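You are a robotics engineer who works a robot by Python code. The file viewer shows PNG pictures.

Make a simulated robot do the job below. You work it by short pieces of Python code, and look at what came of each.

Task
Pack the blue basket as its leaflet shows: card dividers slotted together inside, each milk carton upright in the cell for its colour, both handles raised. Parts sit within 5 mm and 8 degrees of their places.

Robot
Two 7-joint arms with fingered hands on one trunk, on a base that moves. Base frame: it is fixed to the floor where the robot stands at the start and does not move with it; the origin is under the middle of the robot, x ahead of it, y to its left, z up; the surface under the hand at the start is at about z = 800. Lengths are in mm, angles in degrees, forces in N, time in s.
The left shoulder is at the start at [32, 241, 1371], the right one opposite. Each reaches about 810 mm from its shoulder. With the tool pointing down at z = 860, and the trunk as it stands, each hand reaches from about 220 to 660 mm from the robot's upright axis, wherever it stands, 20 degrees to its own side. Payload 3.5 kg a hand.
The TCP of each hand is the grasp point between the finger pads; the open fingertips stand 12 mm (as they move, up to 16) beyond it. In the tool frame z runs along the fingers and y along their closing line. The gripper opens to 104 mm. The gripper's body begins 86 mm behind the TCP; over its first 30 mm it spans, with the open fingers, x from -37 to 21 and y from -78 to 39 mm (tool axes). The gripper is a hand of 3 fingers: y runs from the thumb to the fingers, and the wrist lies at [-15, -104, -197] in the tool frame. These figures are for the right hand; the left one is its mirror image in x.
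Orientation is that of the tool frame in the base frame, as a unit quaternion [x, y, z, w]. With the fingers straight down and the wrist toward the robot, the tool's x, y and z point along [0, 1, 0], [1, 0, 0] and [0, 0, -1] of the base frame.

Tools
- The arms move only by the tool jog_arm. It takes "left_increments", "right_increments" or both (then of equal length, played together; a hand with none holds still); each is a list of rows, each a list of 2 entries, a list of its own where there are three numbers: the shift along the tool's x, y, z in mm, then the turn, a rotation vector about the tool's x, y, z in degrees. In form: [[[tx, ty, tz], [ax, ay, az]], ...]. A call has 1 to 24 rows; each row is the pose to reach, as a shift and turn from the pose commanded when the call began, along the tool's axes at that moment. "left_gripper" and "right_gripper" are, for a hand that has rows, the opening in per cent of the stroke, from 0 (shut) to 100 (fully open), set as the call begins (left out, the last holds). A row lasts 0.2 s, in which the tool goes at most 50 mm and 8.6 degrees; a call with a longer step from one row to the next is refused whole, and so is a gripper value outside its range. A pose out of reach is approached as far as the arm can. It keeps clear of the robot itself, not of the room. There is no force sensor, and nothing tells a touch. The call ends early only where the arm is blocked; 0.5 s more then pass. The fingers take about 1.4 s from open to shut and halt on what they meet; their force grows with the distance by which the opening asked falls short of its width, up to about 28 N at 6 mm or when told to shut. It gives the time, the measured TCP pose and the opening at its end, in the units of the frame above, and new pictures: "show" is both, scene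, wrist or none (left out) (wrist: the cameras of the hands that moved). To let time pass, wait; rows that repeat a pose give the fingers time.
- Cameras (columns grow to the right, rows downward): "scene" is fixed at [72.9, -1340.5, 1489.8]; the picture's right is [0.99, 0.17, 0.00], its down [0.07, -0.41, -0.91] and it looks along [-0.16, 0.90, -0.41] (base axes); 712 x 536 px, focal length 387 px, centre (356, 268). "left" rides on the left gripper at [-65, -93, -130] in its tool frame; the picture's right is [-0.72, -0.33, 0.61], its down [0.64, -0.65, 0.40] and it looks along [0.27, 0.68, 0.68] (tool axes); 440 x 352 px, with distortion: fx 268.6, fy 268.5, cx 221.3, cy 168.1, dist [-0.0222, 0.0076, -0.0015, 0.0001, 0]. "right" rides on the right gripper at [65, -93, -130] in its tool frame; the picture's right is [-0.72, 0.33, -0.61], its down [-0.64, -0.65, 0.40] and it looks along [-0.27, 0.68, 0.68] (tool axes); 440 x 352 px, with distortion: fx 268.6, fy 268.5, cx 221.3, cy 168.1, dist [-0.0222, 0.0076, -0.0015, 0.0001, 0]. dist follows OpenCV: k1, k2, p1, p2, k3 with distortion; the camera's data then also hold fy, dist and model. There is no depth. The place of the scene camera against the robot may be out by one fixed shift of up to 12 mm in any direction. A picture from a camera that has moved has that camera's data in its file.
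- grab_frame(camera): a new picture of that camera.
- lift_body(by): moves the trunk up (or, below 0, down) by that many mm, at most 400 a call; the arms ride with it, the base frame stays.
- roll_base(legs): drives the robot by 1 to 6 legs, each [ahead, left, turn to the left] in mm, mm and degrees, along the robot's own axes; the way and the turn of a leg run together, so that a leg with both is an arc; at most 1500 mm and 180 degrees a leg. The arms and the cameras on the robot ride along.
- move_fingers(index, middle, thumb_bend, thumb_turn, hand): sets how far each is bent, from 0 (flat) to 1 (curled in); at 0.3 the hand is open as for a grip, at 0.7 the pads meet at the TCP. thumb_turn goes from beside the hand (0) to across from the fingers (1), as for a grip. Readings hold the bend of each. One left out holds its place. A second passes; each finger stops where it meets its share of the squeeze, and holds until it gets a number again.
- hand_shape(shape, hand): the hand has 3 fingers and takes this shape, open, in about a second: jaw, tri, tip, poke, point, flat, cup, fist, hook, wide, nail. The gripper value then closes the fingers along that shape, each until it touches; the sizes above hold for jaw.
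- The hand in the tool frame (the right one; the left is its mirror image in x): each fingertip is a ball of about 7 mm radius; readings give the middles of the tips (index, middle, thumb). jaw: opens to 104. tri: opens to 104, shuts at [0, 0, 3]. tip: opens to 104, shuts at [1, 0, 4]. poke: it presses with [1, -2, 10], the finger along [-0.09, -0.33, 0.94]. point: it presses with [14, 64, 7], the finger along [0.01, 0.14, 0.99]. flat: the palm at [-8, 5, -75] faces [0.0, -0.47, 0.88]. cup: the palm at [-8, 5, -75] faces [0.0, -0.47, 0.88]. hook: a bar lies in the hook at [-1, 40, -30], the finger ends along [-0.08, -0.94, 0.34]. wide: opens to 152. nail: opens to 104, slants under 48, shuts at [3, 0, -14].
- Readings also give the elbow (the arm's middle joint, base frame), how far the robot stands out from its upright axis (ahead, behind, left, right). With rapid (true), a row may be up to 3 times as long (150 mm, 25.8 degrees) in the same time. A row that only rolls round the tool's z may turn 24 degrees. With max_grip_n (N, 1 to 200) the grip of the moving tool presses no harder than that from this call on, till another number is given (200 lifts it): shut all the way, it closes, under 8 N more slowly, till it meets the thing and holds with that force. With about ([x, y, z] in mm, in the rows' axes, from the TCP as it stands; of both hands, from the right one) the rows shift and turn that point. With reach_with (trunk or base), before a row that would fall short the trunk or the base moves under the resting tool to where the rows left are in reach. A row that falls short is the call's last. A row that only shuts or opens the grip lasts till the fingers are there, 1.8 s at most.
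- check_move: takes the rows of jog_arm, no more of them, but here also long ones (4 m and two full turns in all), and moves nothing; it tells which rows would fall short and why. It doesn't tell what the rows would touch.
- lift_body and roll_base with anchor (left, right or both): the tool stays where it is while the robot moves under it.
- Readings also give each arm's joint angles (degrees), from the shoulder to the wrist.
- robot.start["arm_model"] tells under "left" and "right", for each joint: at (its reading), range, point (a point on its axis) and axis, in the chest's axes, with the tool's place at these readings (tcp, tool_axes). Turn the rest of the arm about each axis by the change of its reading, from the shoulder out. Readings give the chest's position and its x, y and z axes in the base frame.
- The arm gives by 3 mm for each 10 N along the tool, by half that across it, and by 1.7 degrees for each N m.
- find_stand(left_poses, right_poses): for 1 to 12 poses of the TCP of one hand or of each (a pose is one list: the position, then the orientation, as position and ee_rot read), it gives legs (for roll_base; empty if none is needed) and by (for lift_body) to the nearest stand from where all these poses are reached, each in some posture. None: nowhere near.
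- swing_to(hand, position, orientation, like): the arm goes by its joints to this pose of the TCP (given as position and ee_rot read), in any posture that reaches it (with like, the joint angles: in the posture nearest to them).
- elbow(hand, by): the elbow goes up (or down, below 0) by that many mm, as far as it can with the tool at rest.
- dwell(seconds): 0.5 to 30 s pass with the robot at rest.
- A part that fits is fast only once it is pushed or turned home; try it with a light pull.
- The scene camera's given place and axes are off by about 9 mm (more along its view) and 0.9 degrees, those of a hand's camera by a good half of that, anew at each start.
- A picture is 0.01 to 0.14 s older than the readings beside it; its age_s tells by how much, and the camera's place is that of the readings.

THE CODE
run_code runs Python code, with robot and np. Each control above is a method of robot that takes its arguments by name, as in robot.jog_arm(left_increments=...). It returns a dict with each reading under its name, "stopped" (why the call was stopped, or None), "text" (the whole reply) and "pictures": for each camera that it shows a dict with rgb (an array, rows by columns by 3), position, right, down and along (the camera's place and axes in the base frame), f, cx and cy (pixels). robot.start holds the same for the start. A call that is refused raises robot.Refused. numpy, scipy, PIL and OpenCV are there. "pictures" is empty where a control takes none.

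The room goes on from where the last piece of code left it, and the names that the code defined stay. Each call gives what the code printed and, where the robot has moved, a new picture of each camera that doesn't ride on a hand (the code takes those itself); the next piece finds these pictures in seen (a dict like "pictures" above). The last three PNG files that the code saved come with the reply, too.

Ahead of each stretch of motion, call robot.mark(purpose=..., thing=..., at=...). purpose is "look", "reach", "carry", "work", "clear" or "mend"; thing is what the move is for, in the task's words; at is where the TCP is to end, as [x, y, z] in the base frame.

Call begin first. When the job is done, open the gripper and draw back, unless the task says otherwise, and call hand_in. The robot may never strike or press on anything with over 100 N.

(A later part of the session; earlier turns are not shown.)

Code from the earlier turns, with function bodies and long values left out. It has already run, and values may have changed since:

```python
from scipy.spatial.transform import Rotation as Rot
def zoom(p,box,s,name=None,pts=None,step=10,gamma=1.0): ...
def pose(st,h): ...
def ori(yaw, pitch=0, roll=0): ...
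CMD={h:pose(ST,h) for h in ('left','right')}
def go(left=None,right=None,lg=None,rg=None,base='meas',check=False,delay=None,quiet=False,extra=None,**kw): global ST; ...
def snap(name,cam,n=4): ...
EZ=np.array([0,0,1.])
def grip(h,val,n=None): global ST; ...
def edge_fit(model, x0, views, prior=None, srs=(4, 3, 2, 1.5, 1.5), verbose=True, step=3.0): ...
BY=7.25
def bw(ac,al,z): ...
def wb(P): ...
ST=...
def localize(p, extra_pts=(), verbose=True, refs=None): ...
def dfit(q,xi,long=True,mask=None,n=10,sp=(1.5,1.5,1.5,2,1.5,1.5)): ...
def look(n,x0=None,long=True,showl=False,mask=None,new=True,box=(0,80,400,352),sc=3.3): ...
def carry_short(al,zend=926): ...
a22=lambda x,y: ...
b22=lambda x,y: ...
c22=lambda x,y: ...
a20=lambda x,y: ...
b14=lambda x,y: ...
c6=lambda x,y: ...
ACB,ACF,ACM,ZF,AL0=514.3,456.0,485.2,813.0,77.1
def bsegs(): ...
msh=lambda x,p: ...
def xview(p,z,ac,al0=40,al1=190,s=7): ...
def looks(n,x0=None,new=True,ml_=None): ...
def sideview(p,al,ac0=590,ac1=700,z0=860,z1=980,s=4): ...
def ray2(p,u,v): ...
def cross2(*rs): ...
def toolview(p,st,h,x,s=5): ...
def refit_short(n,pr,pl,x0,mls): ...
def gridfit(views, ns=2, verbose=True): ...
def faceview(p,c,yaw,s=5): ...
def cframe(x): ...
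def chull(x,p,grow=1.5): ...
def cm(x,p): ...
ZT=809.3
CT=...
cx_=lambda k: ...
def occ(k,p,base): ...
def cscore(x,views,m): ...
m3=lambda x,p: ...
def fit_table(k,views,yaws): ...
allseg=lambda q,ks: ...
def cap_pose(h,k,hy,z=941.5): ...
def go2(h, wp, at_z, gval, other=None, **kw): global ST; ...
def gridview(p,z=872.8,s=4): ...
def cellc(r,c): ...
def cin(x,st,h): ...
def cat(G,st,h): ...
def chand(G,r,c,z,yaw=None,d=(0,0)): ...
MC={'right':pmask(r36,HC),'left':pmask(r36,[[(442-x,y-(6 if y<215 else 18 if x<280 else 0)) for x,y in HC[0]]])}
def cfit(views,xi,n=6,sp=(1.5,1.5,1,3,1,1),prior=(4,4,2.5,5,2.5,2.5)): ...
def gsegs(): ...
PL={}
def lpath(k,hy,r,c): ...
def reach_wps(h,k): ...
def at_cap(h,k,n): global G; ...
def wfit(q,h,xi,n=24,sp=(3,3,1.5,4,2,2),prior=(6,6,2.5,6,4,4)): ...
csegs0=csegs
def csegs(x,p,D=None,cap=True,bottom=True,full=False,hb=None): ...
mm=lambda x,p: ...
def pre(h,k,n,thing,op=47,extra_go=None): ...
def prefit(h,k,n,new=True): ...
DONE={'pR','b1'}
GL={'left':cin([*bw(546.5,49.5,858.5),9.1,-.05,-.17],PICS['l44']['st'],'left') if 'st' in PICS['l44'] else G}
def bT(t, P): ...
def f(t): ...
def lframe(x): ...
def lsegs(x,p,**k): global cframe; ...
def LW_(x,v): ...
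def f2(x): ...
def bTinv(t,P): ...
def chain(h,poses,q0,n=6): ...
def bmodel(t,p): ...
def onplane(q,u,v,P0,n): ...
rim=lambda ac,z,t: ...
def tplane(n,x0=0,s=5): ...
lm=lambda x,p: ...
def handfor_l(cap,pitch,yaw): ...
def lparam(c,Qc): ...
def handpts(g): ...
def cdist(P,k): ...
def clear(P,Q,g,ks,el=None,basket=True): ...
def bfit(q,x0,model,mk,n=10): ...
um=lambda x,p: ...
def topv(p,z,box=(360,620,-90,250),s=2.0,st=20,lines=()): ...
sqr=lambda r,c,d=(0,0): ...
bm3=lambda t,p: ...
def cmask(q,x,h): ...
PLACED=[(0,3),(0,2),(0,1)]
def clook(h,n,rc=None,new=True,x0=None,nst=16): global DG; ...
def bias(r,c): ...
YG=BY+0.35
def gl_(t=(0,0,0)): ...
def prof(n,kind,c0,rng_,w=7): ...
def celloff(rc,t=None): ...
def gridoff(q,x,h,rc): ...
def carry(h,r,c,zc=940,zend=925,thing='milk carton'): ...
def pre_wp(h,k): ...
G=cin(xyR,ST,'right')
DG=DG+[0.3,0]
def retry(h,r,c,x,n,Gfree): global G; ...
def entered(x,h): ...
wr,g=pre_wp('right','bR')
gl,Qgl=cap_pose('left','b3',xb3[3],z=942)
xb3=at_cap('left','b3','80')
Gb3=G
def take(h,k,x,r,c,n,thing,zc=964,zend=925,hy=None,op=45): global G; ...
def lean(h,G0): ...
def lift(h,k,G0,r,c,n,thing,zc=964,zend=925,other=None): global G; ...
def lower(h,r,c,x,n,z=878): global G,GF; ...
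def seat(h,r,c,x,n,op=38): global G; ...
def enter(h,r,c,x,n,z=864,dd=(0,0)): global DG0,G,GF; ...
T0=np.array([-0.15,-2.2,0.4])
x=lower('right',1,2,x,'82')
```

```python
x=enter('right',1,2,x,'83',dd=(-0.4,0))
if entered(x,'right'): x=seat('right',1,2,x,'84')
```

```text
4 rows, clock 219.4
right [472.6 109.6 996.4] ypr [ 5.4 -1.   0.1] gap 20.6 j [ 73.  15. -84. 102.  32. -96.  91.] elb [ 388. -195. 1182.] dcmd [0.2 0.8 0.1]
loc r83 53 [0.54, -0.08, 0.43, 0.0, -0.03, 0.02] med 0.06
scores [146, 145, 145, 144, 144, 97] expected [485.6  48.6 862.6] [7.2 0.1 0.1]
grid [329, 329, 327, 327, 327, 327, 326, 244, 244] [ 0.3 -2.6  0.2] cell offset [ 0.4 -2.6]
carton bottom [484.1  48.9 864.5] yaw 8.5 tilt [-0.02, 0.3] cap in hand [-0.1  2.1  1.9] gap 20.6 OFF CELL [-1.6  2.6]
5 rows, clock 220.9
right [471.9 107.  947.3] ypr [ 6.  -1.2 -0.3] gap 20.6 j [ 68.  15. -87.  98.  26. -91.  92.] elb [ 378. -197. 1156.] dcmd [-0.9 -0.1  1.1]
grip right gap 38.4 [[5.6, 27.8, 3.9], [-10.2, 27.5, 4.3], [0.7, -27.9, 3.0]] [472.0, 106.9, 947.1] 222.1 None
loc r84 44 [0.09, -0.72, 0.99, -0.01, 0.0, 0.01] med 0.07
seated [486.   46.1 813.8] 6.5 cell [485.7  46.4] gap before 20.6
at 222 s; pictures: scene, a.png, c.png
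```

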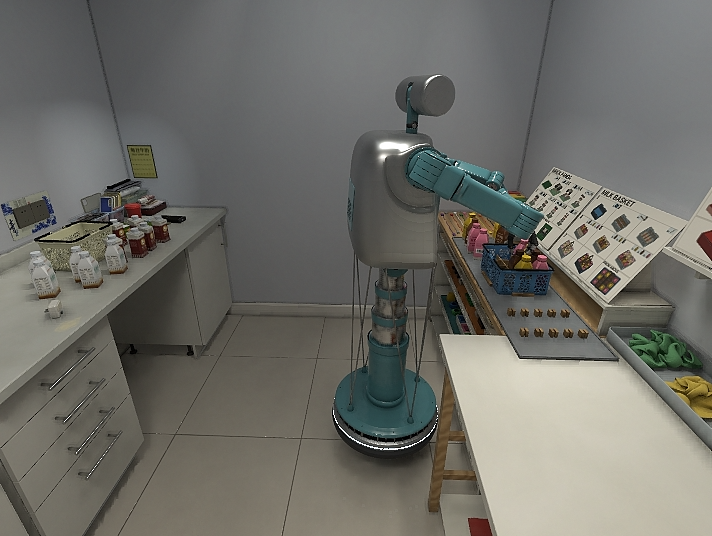

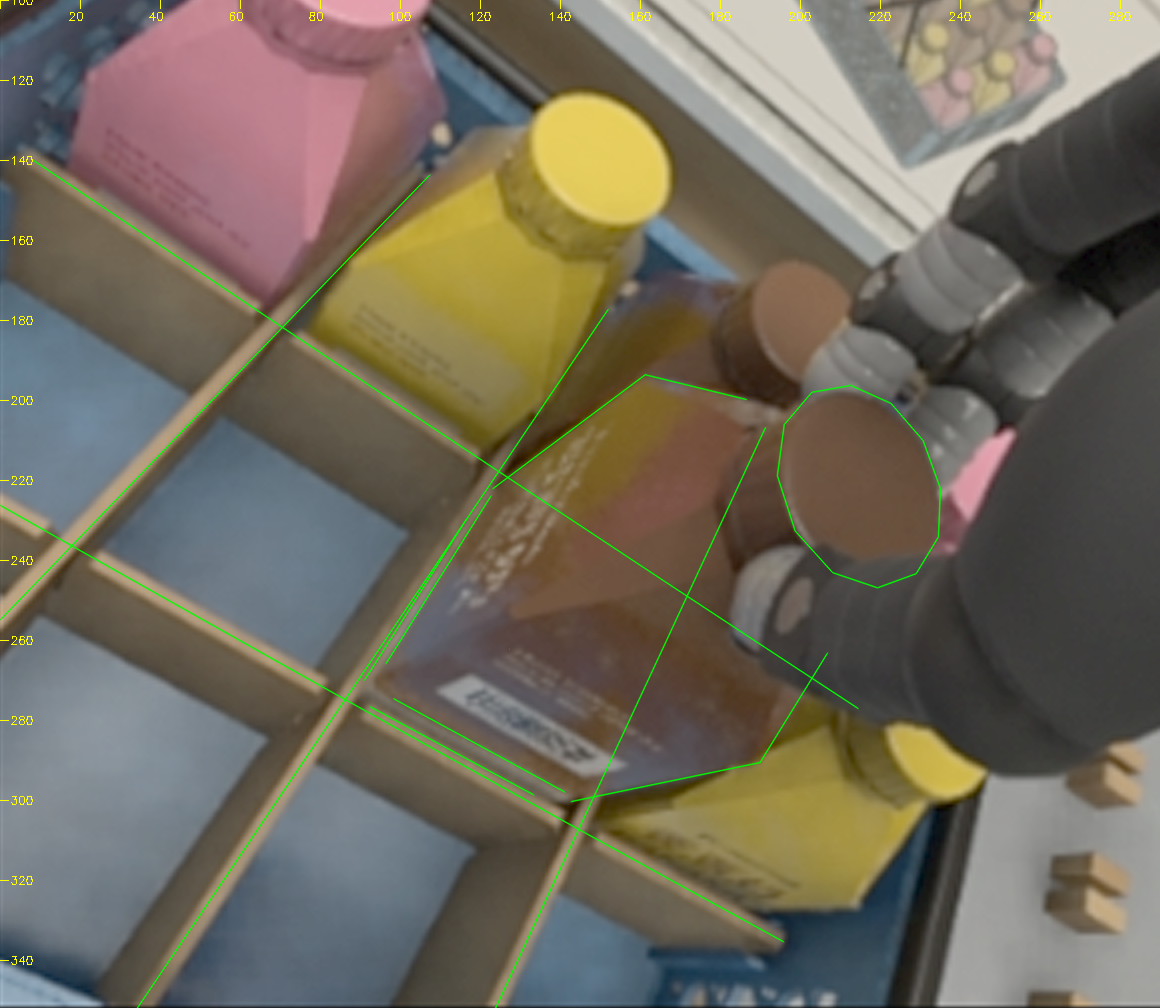

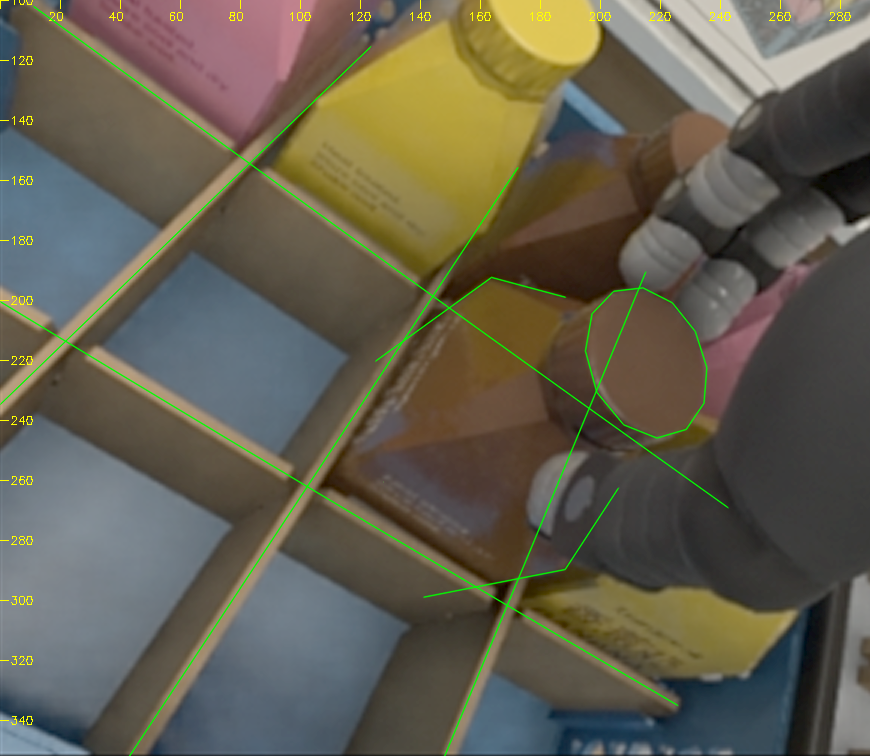

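```python
P,Q=pose(ST,'right'); Pw=bw(480,-235,985); Qw=ori(BY,0,45)
wr=[(P+[0,0,22],None,25),(np.r_[P[:2],995],None),(bw(482,-100,1000),ori(BY,0,15)),(Pw,Qw)]
go(right=wr,v=46,acc=18,check=True)
robot.mark(purpose='clear',thing='brown milk carton',at=Pw.tolist())
go(right=wr,left=[],lg=0,v=46,acc=18,extra={'max_grip_n':20})
print(ST['left_finger_gap'],ST['left_fingertips'])
if 17<ST['left_finger_gap']<33:
    DONE.add('b3'); G=lean('left',Gb3)
    go(left=carry('left',1,1,950,925,'brown milk carton'),v=42,acc=16)
    x=clook('left','85',(1,1)); GL['left']=cin(x,ST,'left')
```

```text
10 rows: every row is in reach
right fingertips at the last pose, as now bent (base frame): [[533.0, -162.0, 986.0], [533.0, -174.0, 974.0], [478.0, -173.0, 982.0]]
10 rows, clock 224.7
left [497.3 483.2 941.6] ypr [35.2  0.4  0.1] gap 21.4 j [ 74.  45. -86.  77.  44. -57.  67.] elb [ 141.  489. 1214.] dcmd [-2.7  2.6 -0.1]
right [ 507.8 -173.1  986.9] ypr [ 5.2  4.7 45.2] gap 39.2 j [ 56.  83. -84. 110. 100.  -7.  30.] elb [ 239. -492. 1251.] dcmd [ 2.4 -0.5  3. ]
21.4 [[-6.4, 14.7, 3.7], [10.7, 18.6, 3.9], [0.8, -19.8, 3.2]]
14 rows, clock 228.0
left [ 470.6  161.  1059.8] ypr [ 7.7 -1.5  2.2] gap 20.2 j [ 86.  23. -87. 107.  44. -85.  77.] elb [ 235.  407. 1249.] dcmd [1.5 1.9 1.1]
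loc l85 66 [-0.27, 1.02, -1.01, 0.02, -0.01, 0.05] med 0.05
scores [138, 138, 138, 138, 138, 138] expected [488.1 104.1 927.5] [ 7.8 -0.2 -0.3]
grid [221, 221, 221, 221, 221, 221, 221, 221, 221] [-0.2 -3.   0.2] cell offset [-0.3 -3. ]
carton bottom [486.9 106.2 927. ] yaw 8.0 tilt [-0.05, 0.16] cap in hand [5.8 0.  3. ] gap 20.2 OFF CELL [2.2 1.8]
at 228 s; pictures: scene, a.png
```

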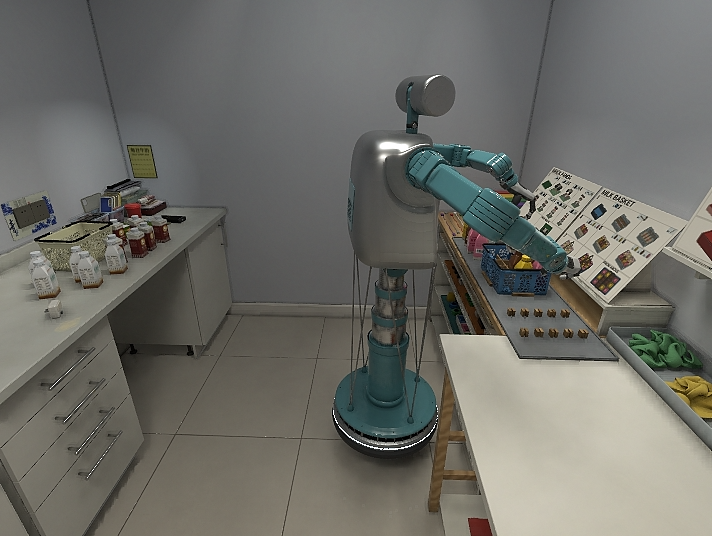

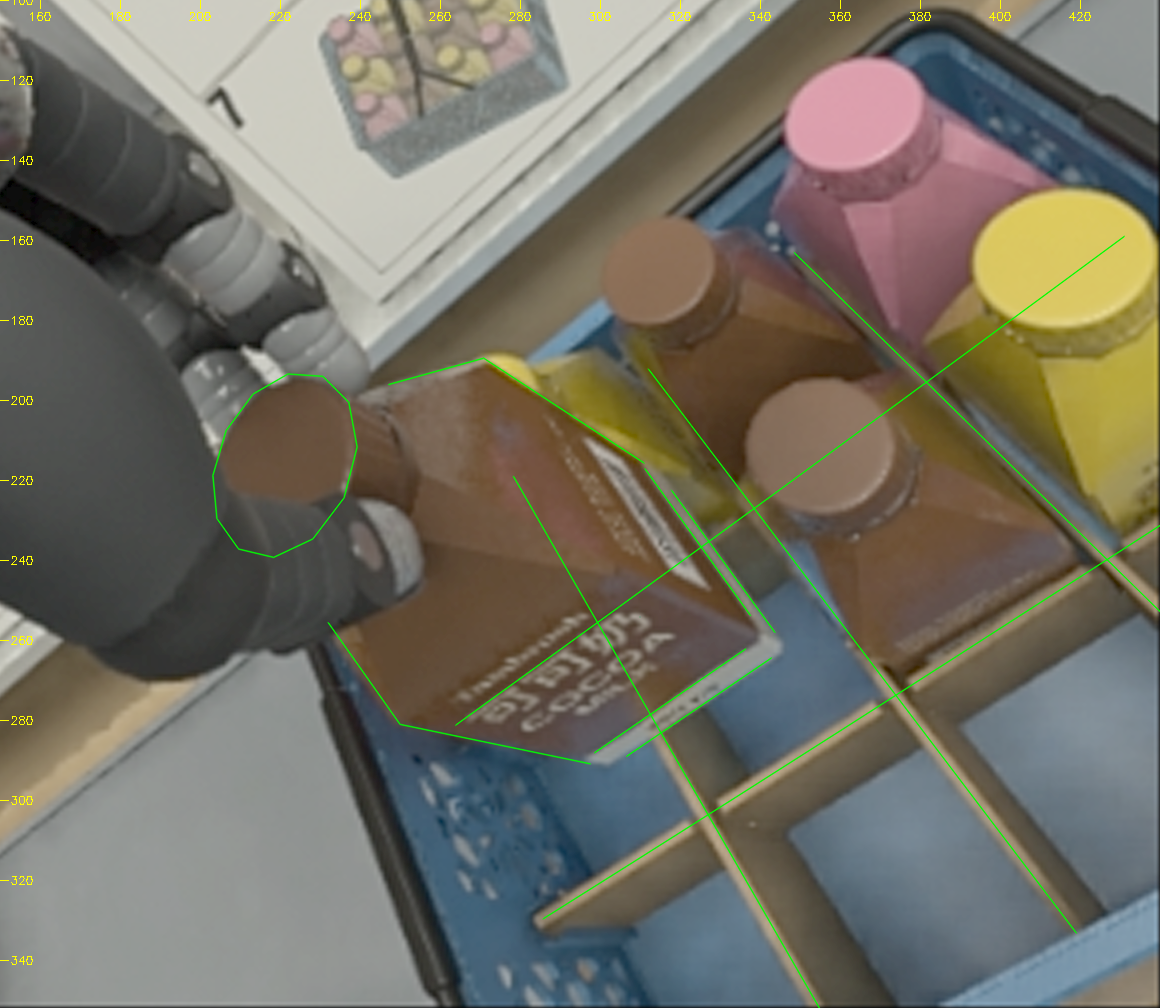

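```python
x=lower('left',1,1,x,'86')
print('F',prof('l86','L',456,(85,125)),'S0',prof('l86','S',135,(415,450)),'S1',prof('l86','S',76,(415,450)))
```

```text
5 rows, clock 229.4
left [ 467.7  160.2 1011.5] ypr [ 7.2 -1.3  2.5] gap 19.8 j [ 81.  22. -90. 106.  38. -82.  79.] elb [ 230.  400. 1220.] dcmd [1.  3.3 1.8]
loc l86 49 [-0.16, 0.31, -1.17, 0.0, 0.02, 0.07] med 0.06
scores [131, 130, 130, 129, 88, 81] expected [483.6 106.5 878.7] [7.6 0.3 0.3]
grid [254, 254, 254, 254, 254, 254, 220, 219, 219] [-0.3 -3.4  0.3] cell offset [-0.4 -3.4]
carton bottom [483.1 105.8 877.7] yaw 8.0 tilt [0.72, 0.23] cap in hand [ 4.  -0.9  4. ] gap 19.8 OFF CELL [-1.5  1.8]
F (np.float64(454.8), np.float64(3.2)) S0 (np.float64(134.8), np.float64(3.2)) S1 (np.float64(74.9), np.float64(3.0))
at 229 s; pictures: scene, a.png
```

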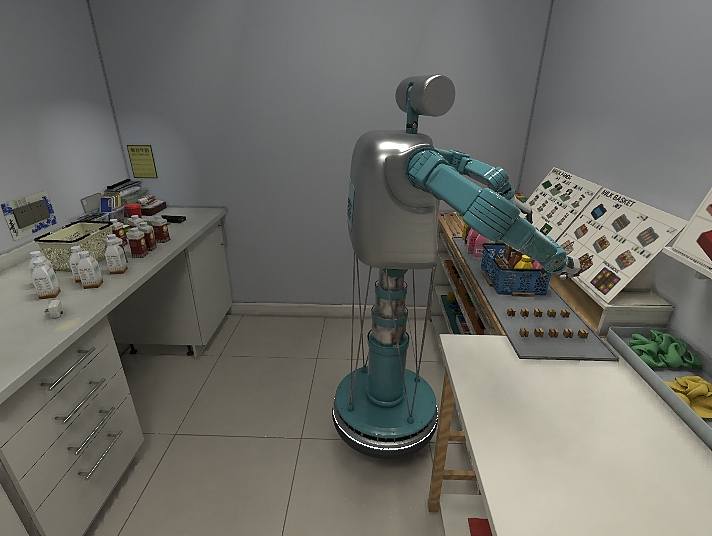

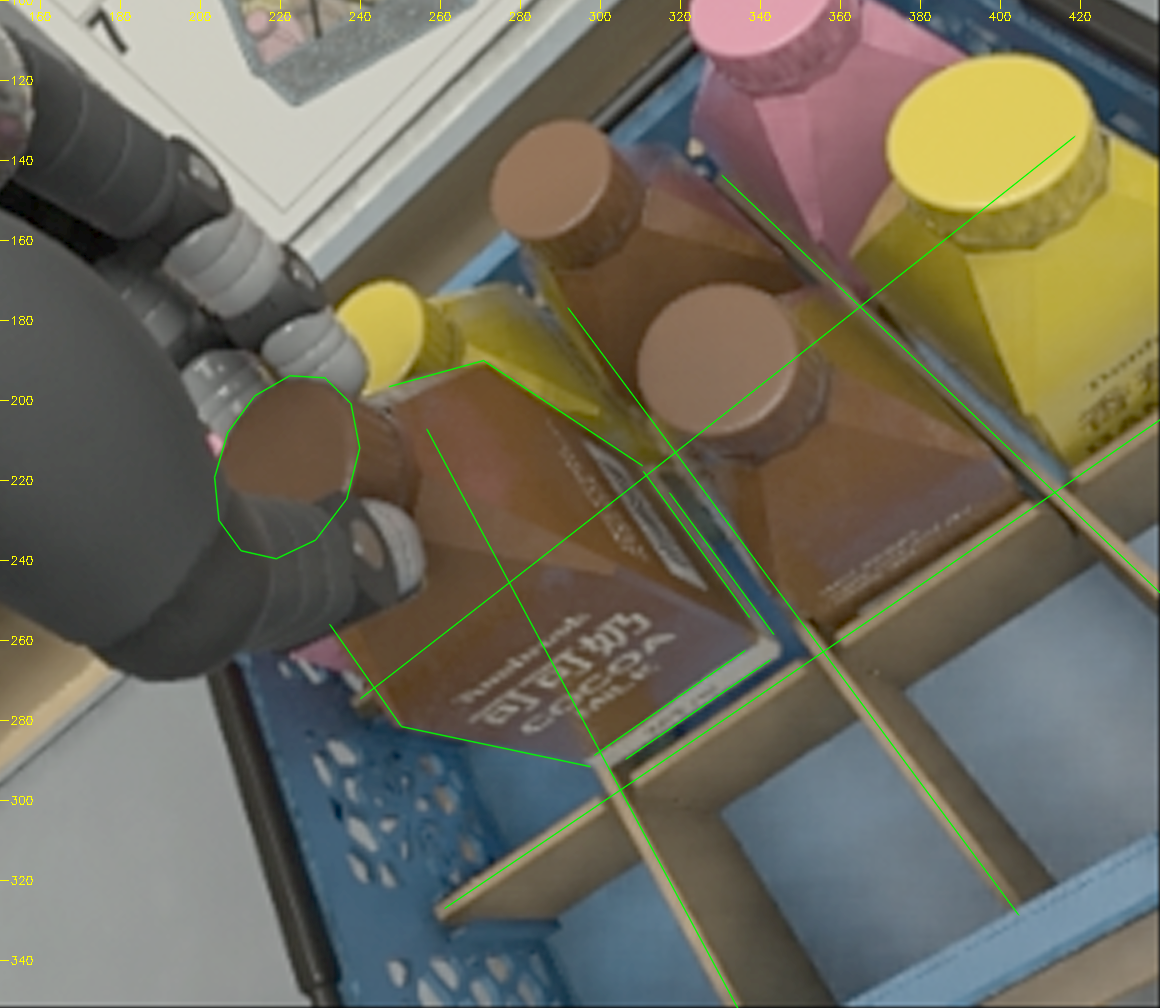

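```python
DG=DG+[0,0.5]
x=enter('left',1,1,x,'87')
if entered(x,'left'): x=seat('left',1,1,x,'88')
```

```text
6 rows, clock 230.9
left [468.8 159.4 996.4] ypr [ 7.2 -2.1  1.7] gap 19.8 j [ 79.  23. -91. 105.  36. -80.  79.] elb [ 227.  405. 1210.] dcmd [0.9 1.9 0.3]
loc l87 48 [-0.07, 2.01, -1.49, 0.03, 0.02, 0.1] med 0.06
scores [120, 98, 96, 94, 82, 80] expected [485.6 102.7 862.5] [ 7.9 -0.1 -0.5]
grid [247, 247, 247, 247, 247, 247, 233, 233, 232] [-0.1 -3.2  0.3] cell offset [-0.3 -3.2]
carton bottom [486.1 104.4 863.1] yaw 8.0 tilt [0.15, -0.33] cap in hand [ 5.1 -0.   3.5] gap 19.8 OFF CELL [1.4 0.3]
5 rows, clock 232.3
left [468.9 162.2 947.7] ypr [ 6.6 -1.3  2. ] gap 19.8 j [ 74.  22. -95. 101.  31. -74.  80.] elb [ 222.  395. 1188.] dcmd [1.2 3.5 1.6]
grip left gap 40.3 [[-7.4, 27.2, 3.8], [11.2, 27.8, 3.2], [-0.1, -27.5, 3.3]] [468.5, 161.5, 946.3] 233.6 None
loc l88 40 [-0.45, 0.33, -1.91, 0.0, 0.04, 0.11] med 0.09
seated [484.7 104.8 812.2] 6.4 cell [484.7 104.2] gap before 19.8
at 234 s; pictures: scene, a.png, c.png
```

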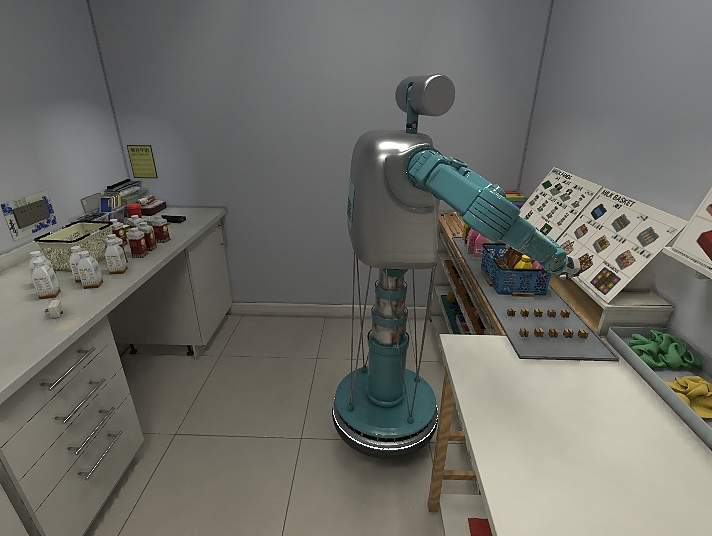

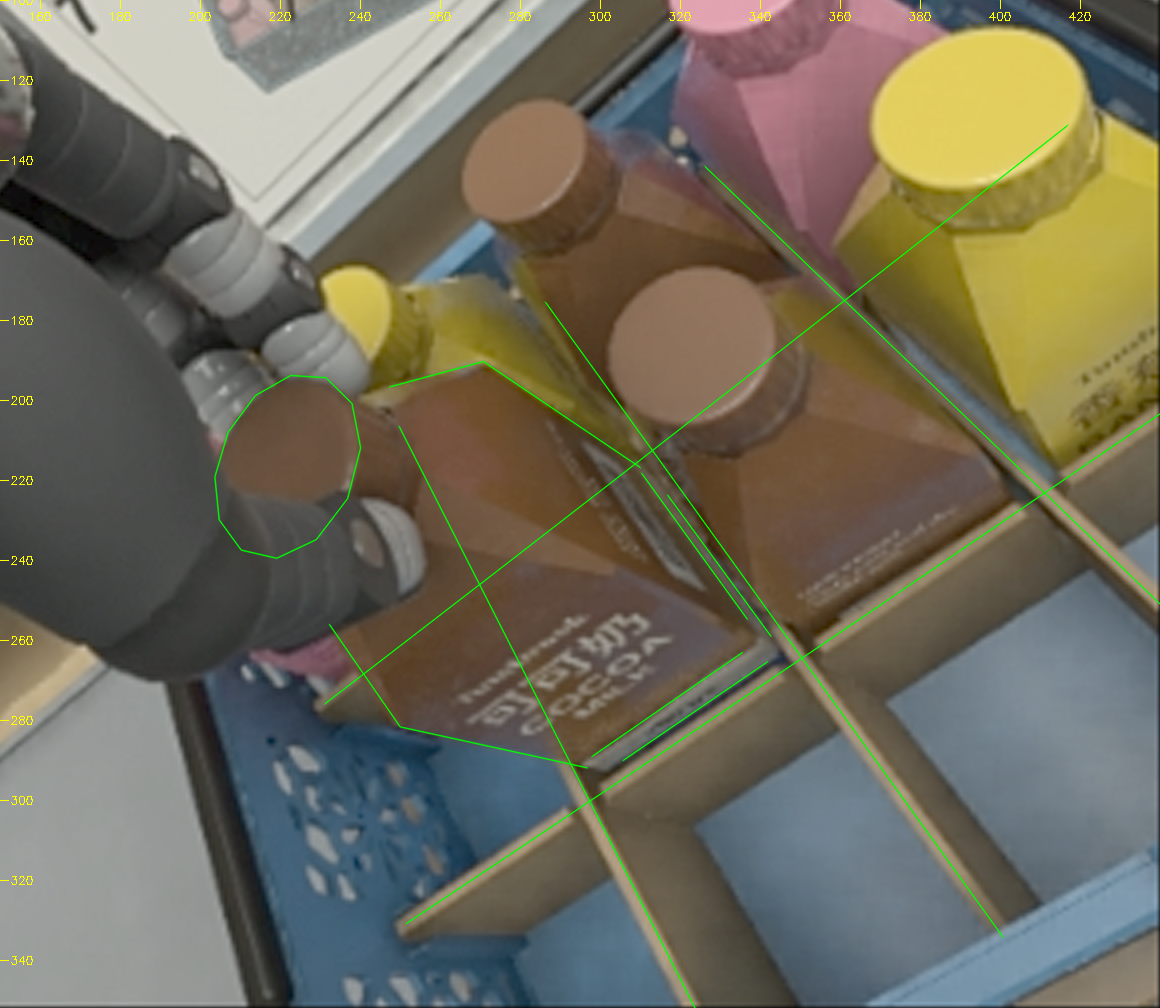

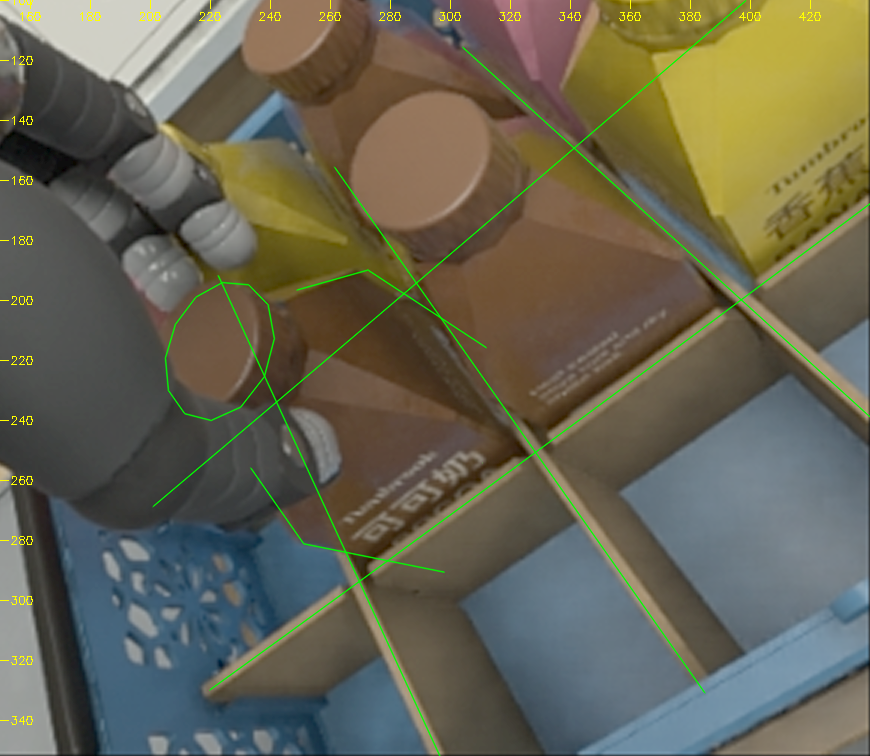

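```python
T0=np.array([-0.25,-2.6,0.3])
x=pre('left','y2','89','yellow milk carton',op=46) if False else None
def pre(h,k,n,thing):
    wp,g=pre_wp(h,k); robot.mark(purpose='reach',thing=thing,at=g.tolist())
    go(**{h:wp},v=48,acc=18); return prefit(h,k,n)
x=pre('left','y2','89','yellow milk carton')
```

```text
13 rows, clock 236.7
left [501.3 604.7 965.3] ypr [ 8.4 -0.1 -0.1] gap 40.0 j [ 75.  44. -79.  40.  93. -43. -17.] elb [ 148.  484. 1219.] dcmd [-2.7  3.3  0.3]
localize: too few 0
y2 scores [107, 107, 107, 107, 106, 106] [502.  606.9 810.1   8. ] was [502.2 606.7 809.3   8.5]
at 237 s; pictures: scene, a.png
```

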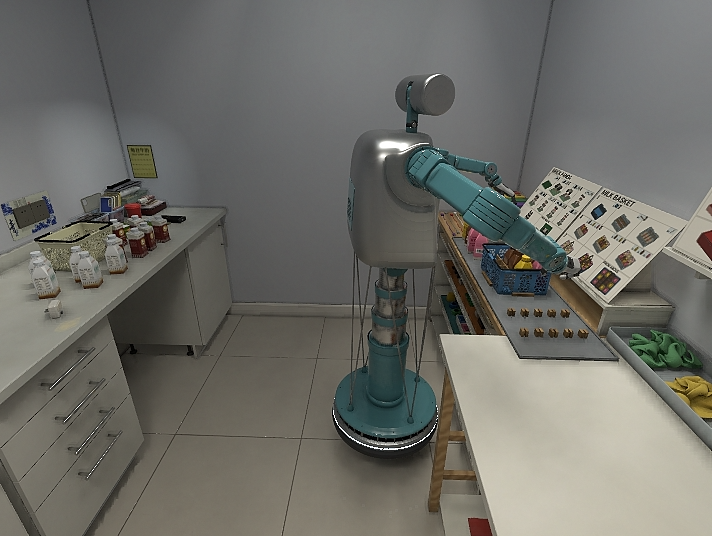

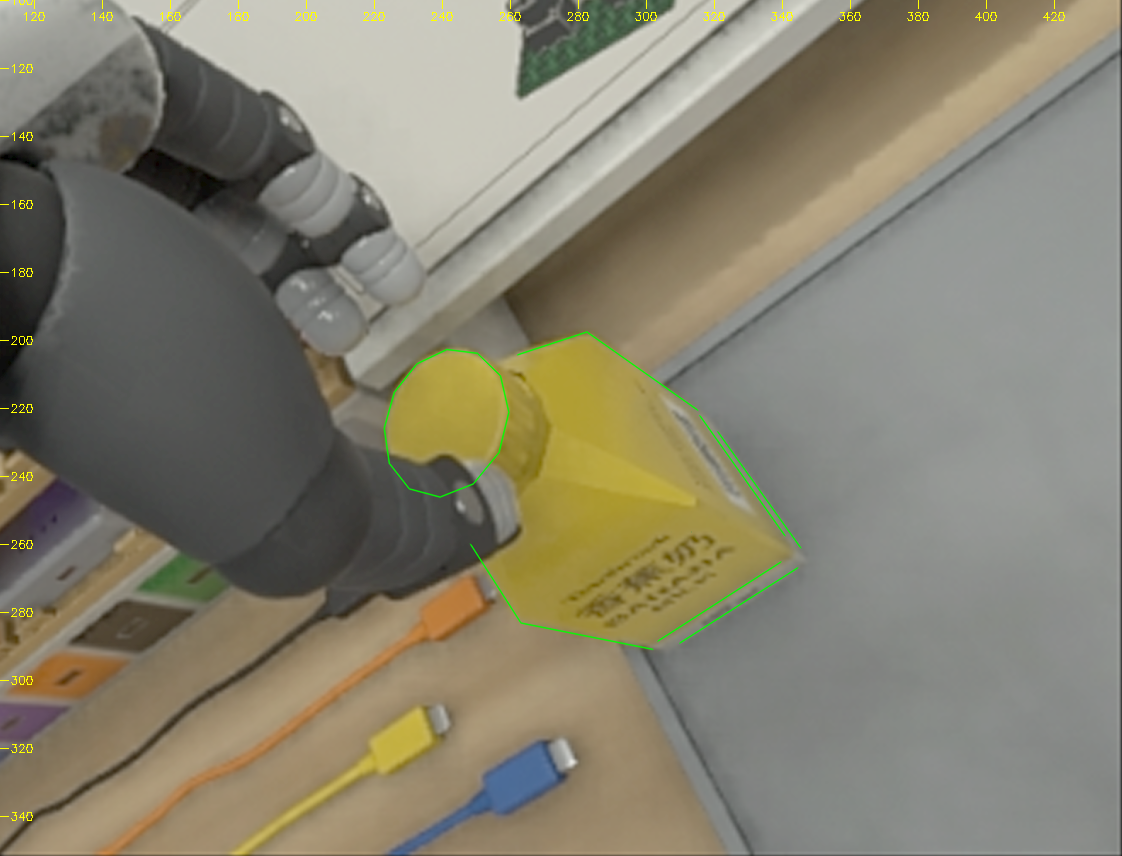

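```python
x=take('left','y2',x,1,0,'90','yellow milk carton',zc=946,zend=927)
```

```text
3 rows, clock 237.7
left [501.  603.5 942.5] ypr [ 8.   0.1 -0.1] gap 45.3 j [ 73.  41. -77.  34.  95. -41. -22.] elb [ 159.  472. 1211.] dcmd [-3.6  2.6  0.9]
cap in hand before [3.2 1.4 2.3]
grip left gap 23.2 [[-7.2, 15.5, 4.0], [11.2, 18.7, 3.0], [0.2, -19.1, 3.1]] [500.9, 603.7, 942.3] 239.3 None
16 rows, clock 243.0
left [ 461.2  217.5 1058.3] ypr [ 7.4 -1.3  1.9] gap 19.1 j [ 91.  33. -93. 112.  48. -77.  76.] elb [ 204.  449. 1275.] dcmd [-1.3  2.9 -1.5]
loc l90 62 [-0.82, 0.91, -2.1, 0.01, 0.02, 0.15] med 0.07
scores [135, 135, 134, 134, 134, 131] expected [484.3 162.7 926.1] [ 7.4 -0.4  0.3]
grid [178, 178, 178, 178, 178, 178, 178, 178, 178] [ 0.1 -2.6  0.3] cell offset [-0.5 -2.6]
carton bottom [484.3 163.4 925. ] yaw 8.5 tilt [0.25, 0.45] cap in hand [5.  0.2 3.5] gap 19.1 OFF CELL [ 0.1 -0.5]
at 243 s; pictures: scene, a.png
```

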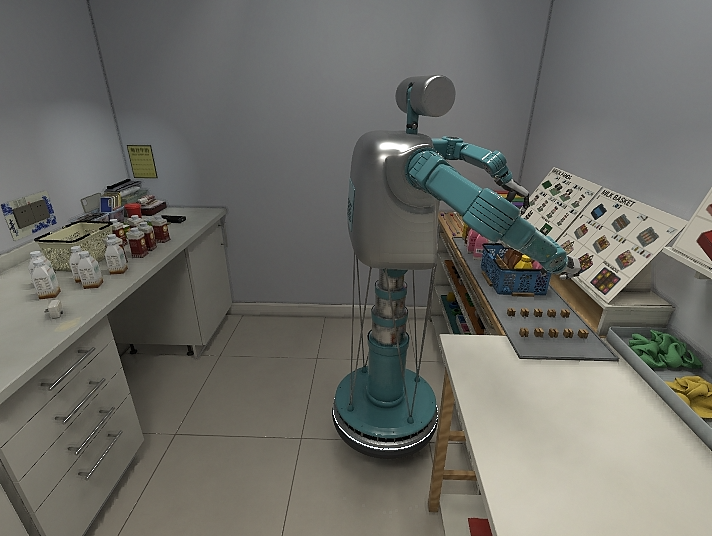

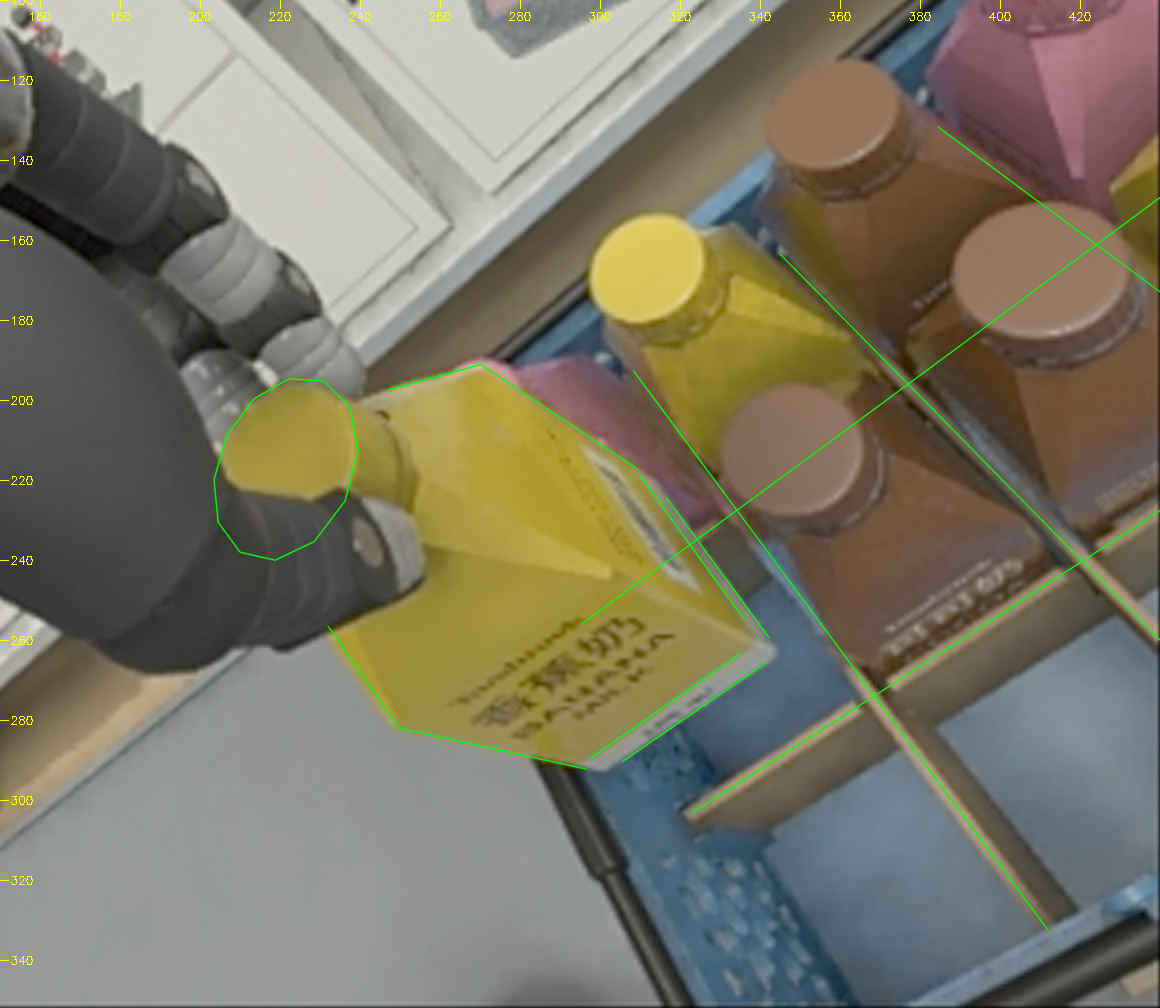

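```python
x=lower('left',1,0,x,'91')
print('F',prof('l91','L',455,(145,185)),'S0',prof('l91','S',135,(415,450)))
```

```text
5 rows, clock 244.6
left [ 459.4  219.6 1012.3] ypr [ 6.9 -1.9  2. ] gap 19.1 j [ 86.  33. -97. 110.  41. -73.  79.] elb [ 201.  447. 1249.] dcmd [-2.   3.7 -0.5]
loc l91 55 [-0.01, -0.37, -2.36, -0.04, 0.02, 0.06] med 0.09
scores [141, 141, 141, 131, 131, 81] expected [484.2 165.8 879. ] [ 8.   0.4 -0.1]
grid [181, 181, 181, 181, 181, 181, 180, 180, 180] [-0.4 -2.5  0.3] cell offset [-1.  -2.5]
carton bottom [483.7 164.3 878.1] yaw 8.1 tilt [0.03, -0.12] cap in hand [ 4.3 -0.2  4.3] gap 19.1 OFF CELL [-0.1  0.3]
F (np.float64(454.1), np.float64(3.0)) S0 (np.float64(134.9), np.float64(3.0))
at 245 s; pictures: scene, a.png
```

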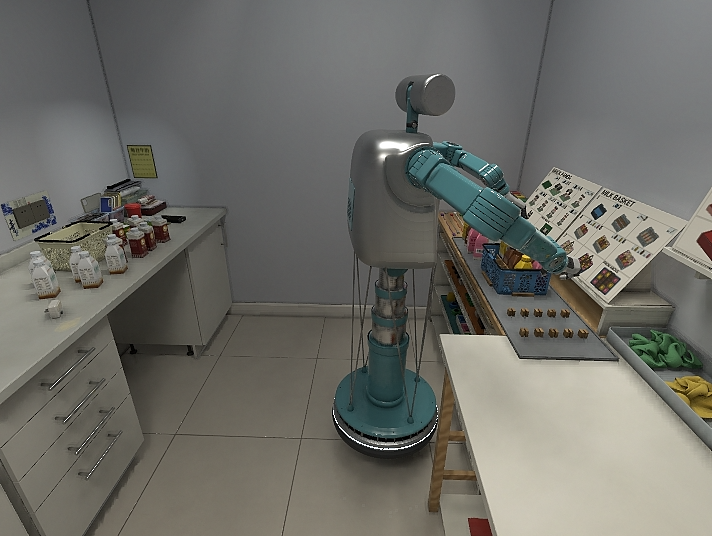

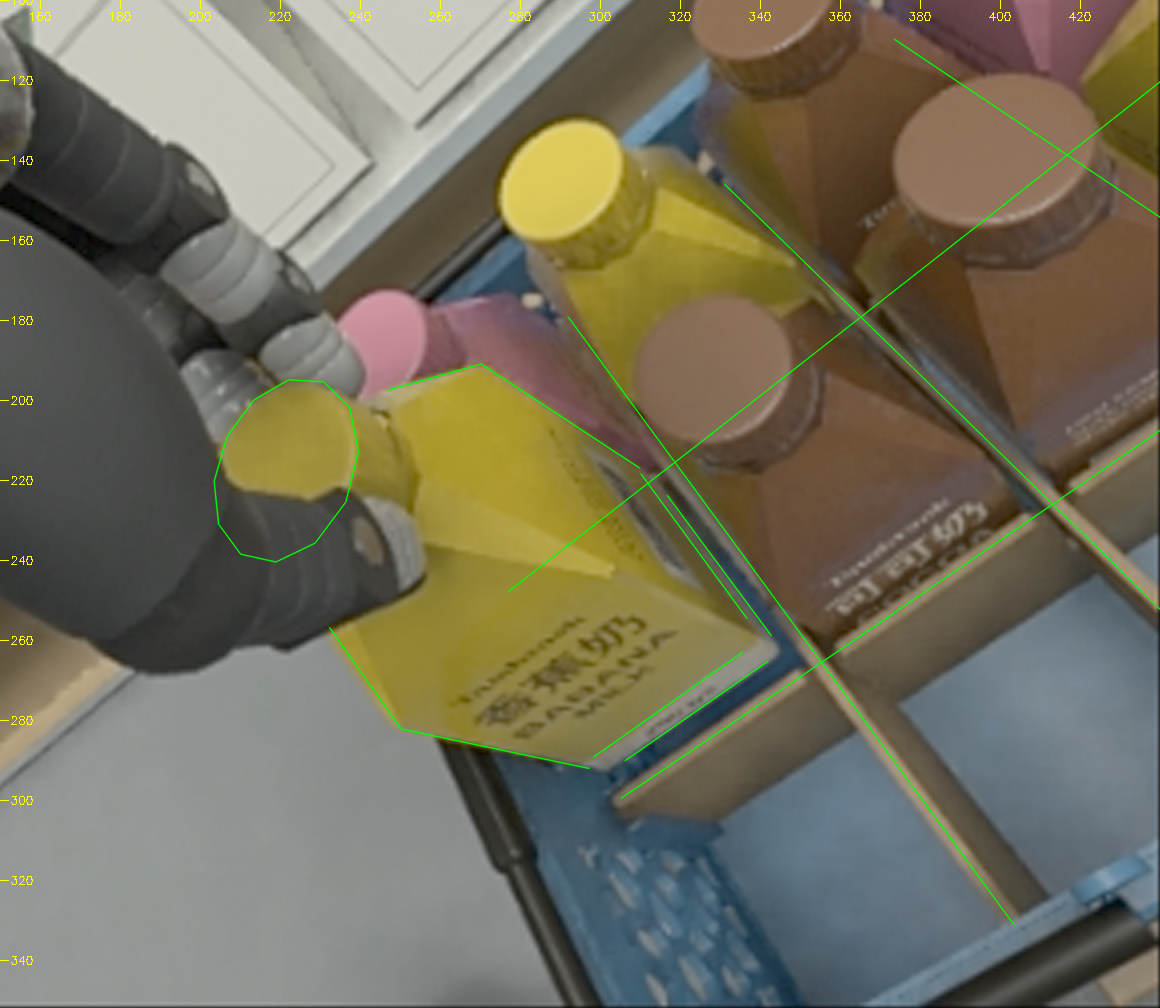

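```python
x=enter('left',1,0,x,'92',dd=(0,-0.3))
off=wb(x[:3])[:2]-cellc(1,0)-DG
if entered(x,'left') and off[1]<1.4: x=seat('left',1,0,x,'93')
```

```text
5 rows, clock 246.0
left [ 460.8  217.3 1005.6] ypr [ 6.4 -2.3  1.8] gap 19.1 j [ 85.  32. -97. 110.  39. -72.  78.] elb [ 198.  445. 1246.] dcmd [-1.   1.9  6.9]
loc l92 56 [0.74, 0.52, -1.56, 0.01, -0.02, 0.14] med 0.07
scores [130, 128, 121, 118, 118, 117] expected [485.7 161.2 871.4] [ 7.6 -0.2 -0.5]
grid [196, 196, 196, 196, 196, 196, 195, 195, 195] [-0.2 -2.6  0.4] cell offset [-0.8 -2.6]
carton bottom [486.4 163.  872.2] yaw 7.4 tilt [0.93, -0.69] cap in hand [ 3.6 -0.2  3.5] gap 19.1 OFF CELL [ 2.5 -0.9]
at 246 s; pictures: scene, a.png
```

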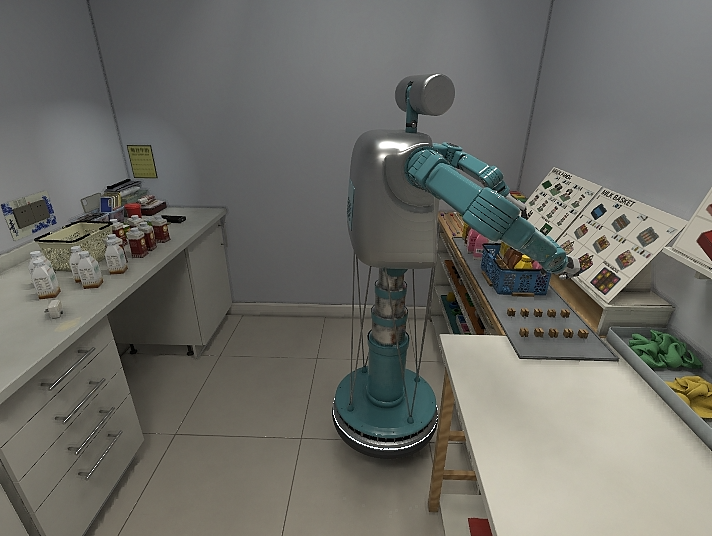

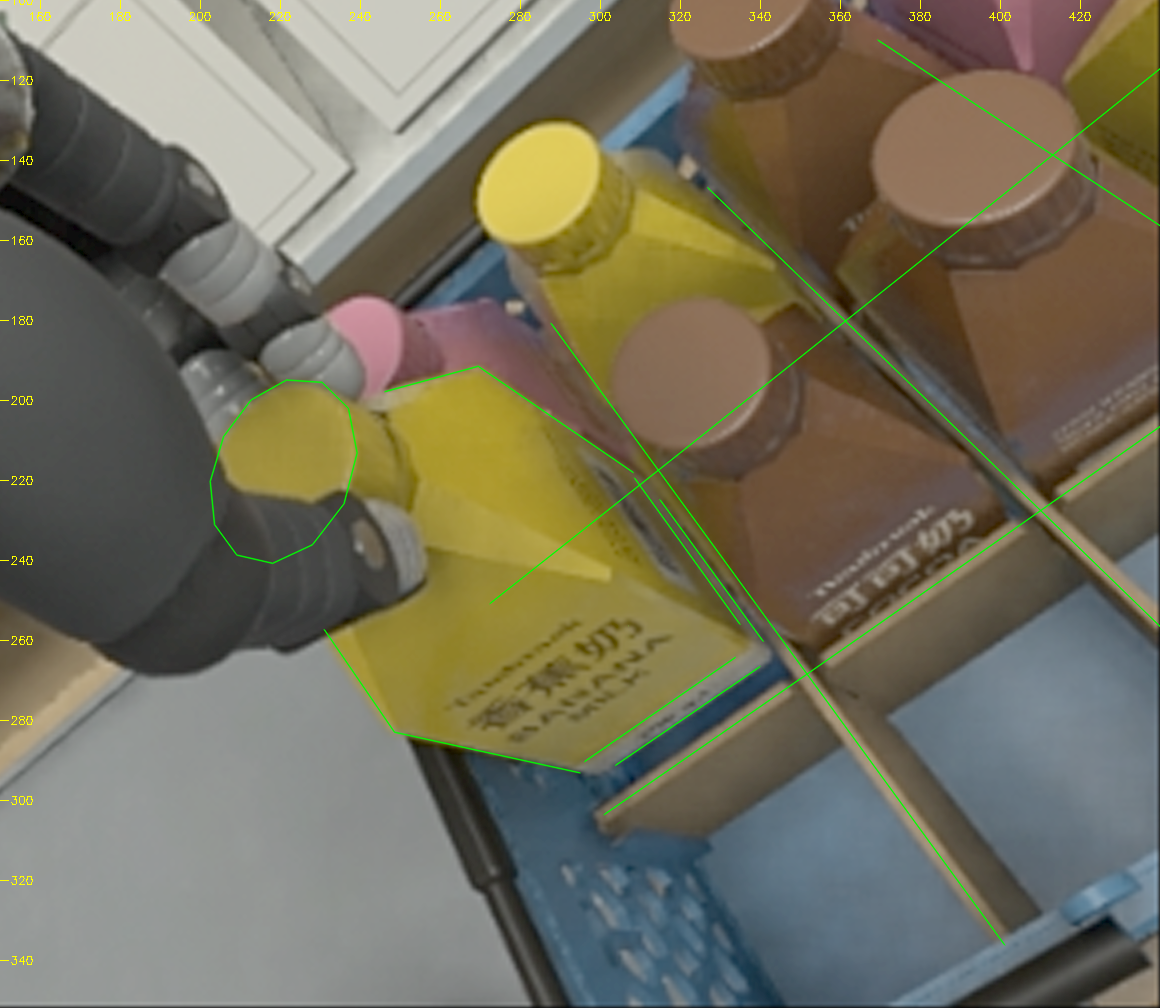

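```python
def retry(h,r,c,x,n,shift):
    global G
    G=GF; Pc,Qc=CMD[h]; Pt=Pc+bw(shift[0],shift[1],12.5)
    robot.mark(purpose='mend',thing='milk carton',at=Pt.tolist())
    go(**{h:[(Pc+12.5*EZ,Qc,8),(Pt,Qc,4)]},base='cmd',v=8,acc=8,w=2,blend=1)
    x=clook(h,n,(r,c),nst=2); robot.mark(purpose='carry',thing='milk carton',at=chand(G,r,c,ZF)[0].tolist()); return x
def enter(h,r,c,x,n,z=864.5,dd=(0,0)):
    # translation only, continuing straight down
    global G,GF,DG0
    G=GF=cin(x,ST,h); z0=x[2]; DG0=DG+dd; d=DG-bias(r,c)*[0.2,0]+dd; e=np.array(cellc(r,c))+d-wb(x[:3])[:2]; Pc,Qc=CMD[h]
    print('shift',e.round(1))
    go(**{h:[(Pc+bw(e[0],e[1],max(z0-4,875.5)-z0),Qc,5),(Pc+bw(e[0],e[1],z-z0),Qc,6)]},base='cmd',w=2,blend=1.5,acc=10)
    return clook(h,n,(r,c),nst=2)
x=retry('left',1,0,x,'93',(-2.0,0))
```

```text
3 rows, clock 247.1
left [ 459.   218.3 1011.3] ypr [ 6.5 -1.8  1.9] gap 19.0 j [ 86.  33. -96. 111.  41. -73.  78.] elb [ 200.  447. 1250.] dcmd [-0.8  3.2  0.1]
loc l93 57 [-0.64, 1.95, -2.34, 0.02, 0.08, 0.18] med 0.08
scores [141, 141, 140, 92, 92, 91] expected [482.9 162.9 877.1] [ 7.7 -0.  -0. ]
grid [183, 183, 183, 183, 183, 183, 183, 183, 183] [-0.4 -2.4  0.3] cell offset [-0.9 -2.4]
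carton bottom [483.1 164.1 879.2] yaw 7.5 tilt [0.68, -0.35] cap in hand [ 4.  -0.9  2.2] gap 19.0 OFF CELL [-0.7 -0. ]
at 247 s; pictures: scene, a.png
```

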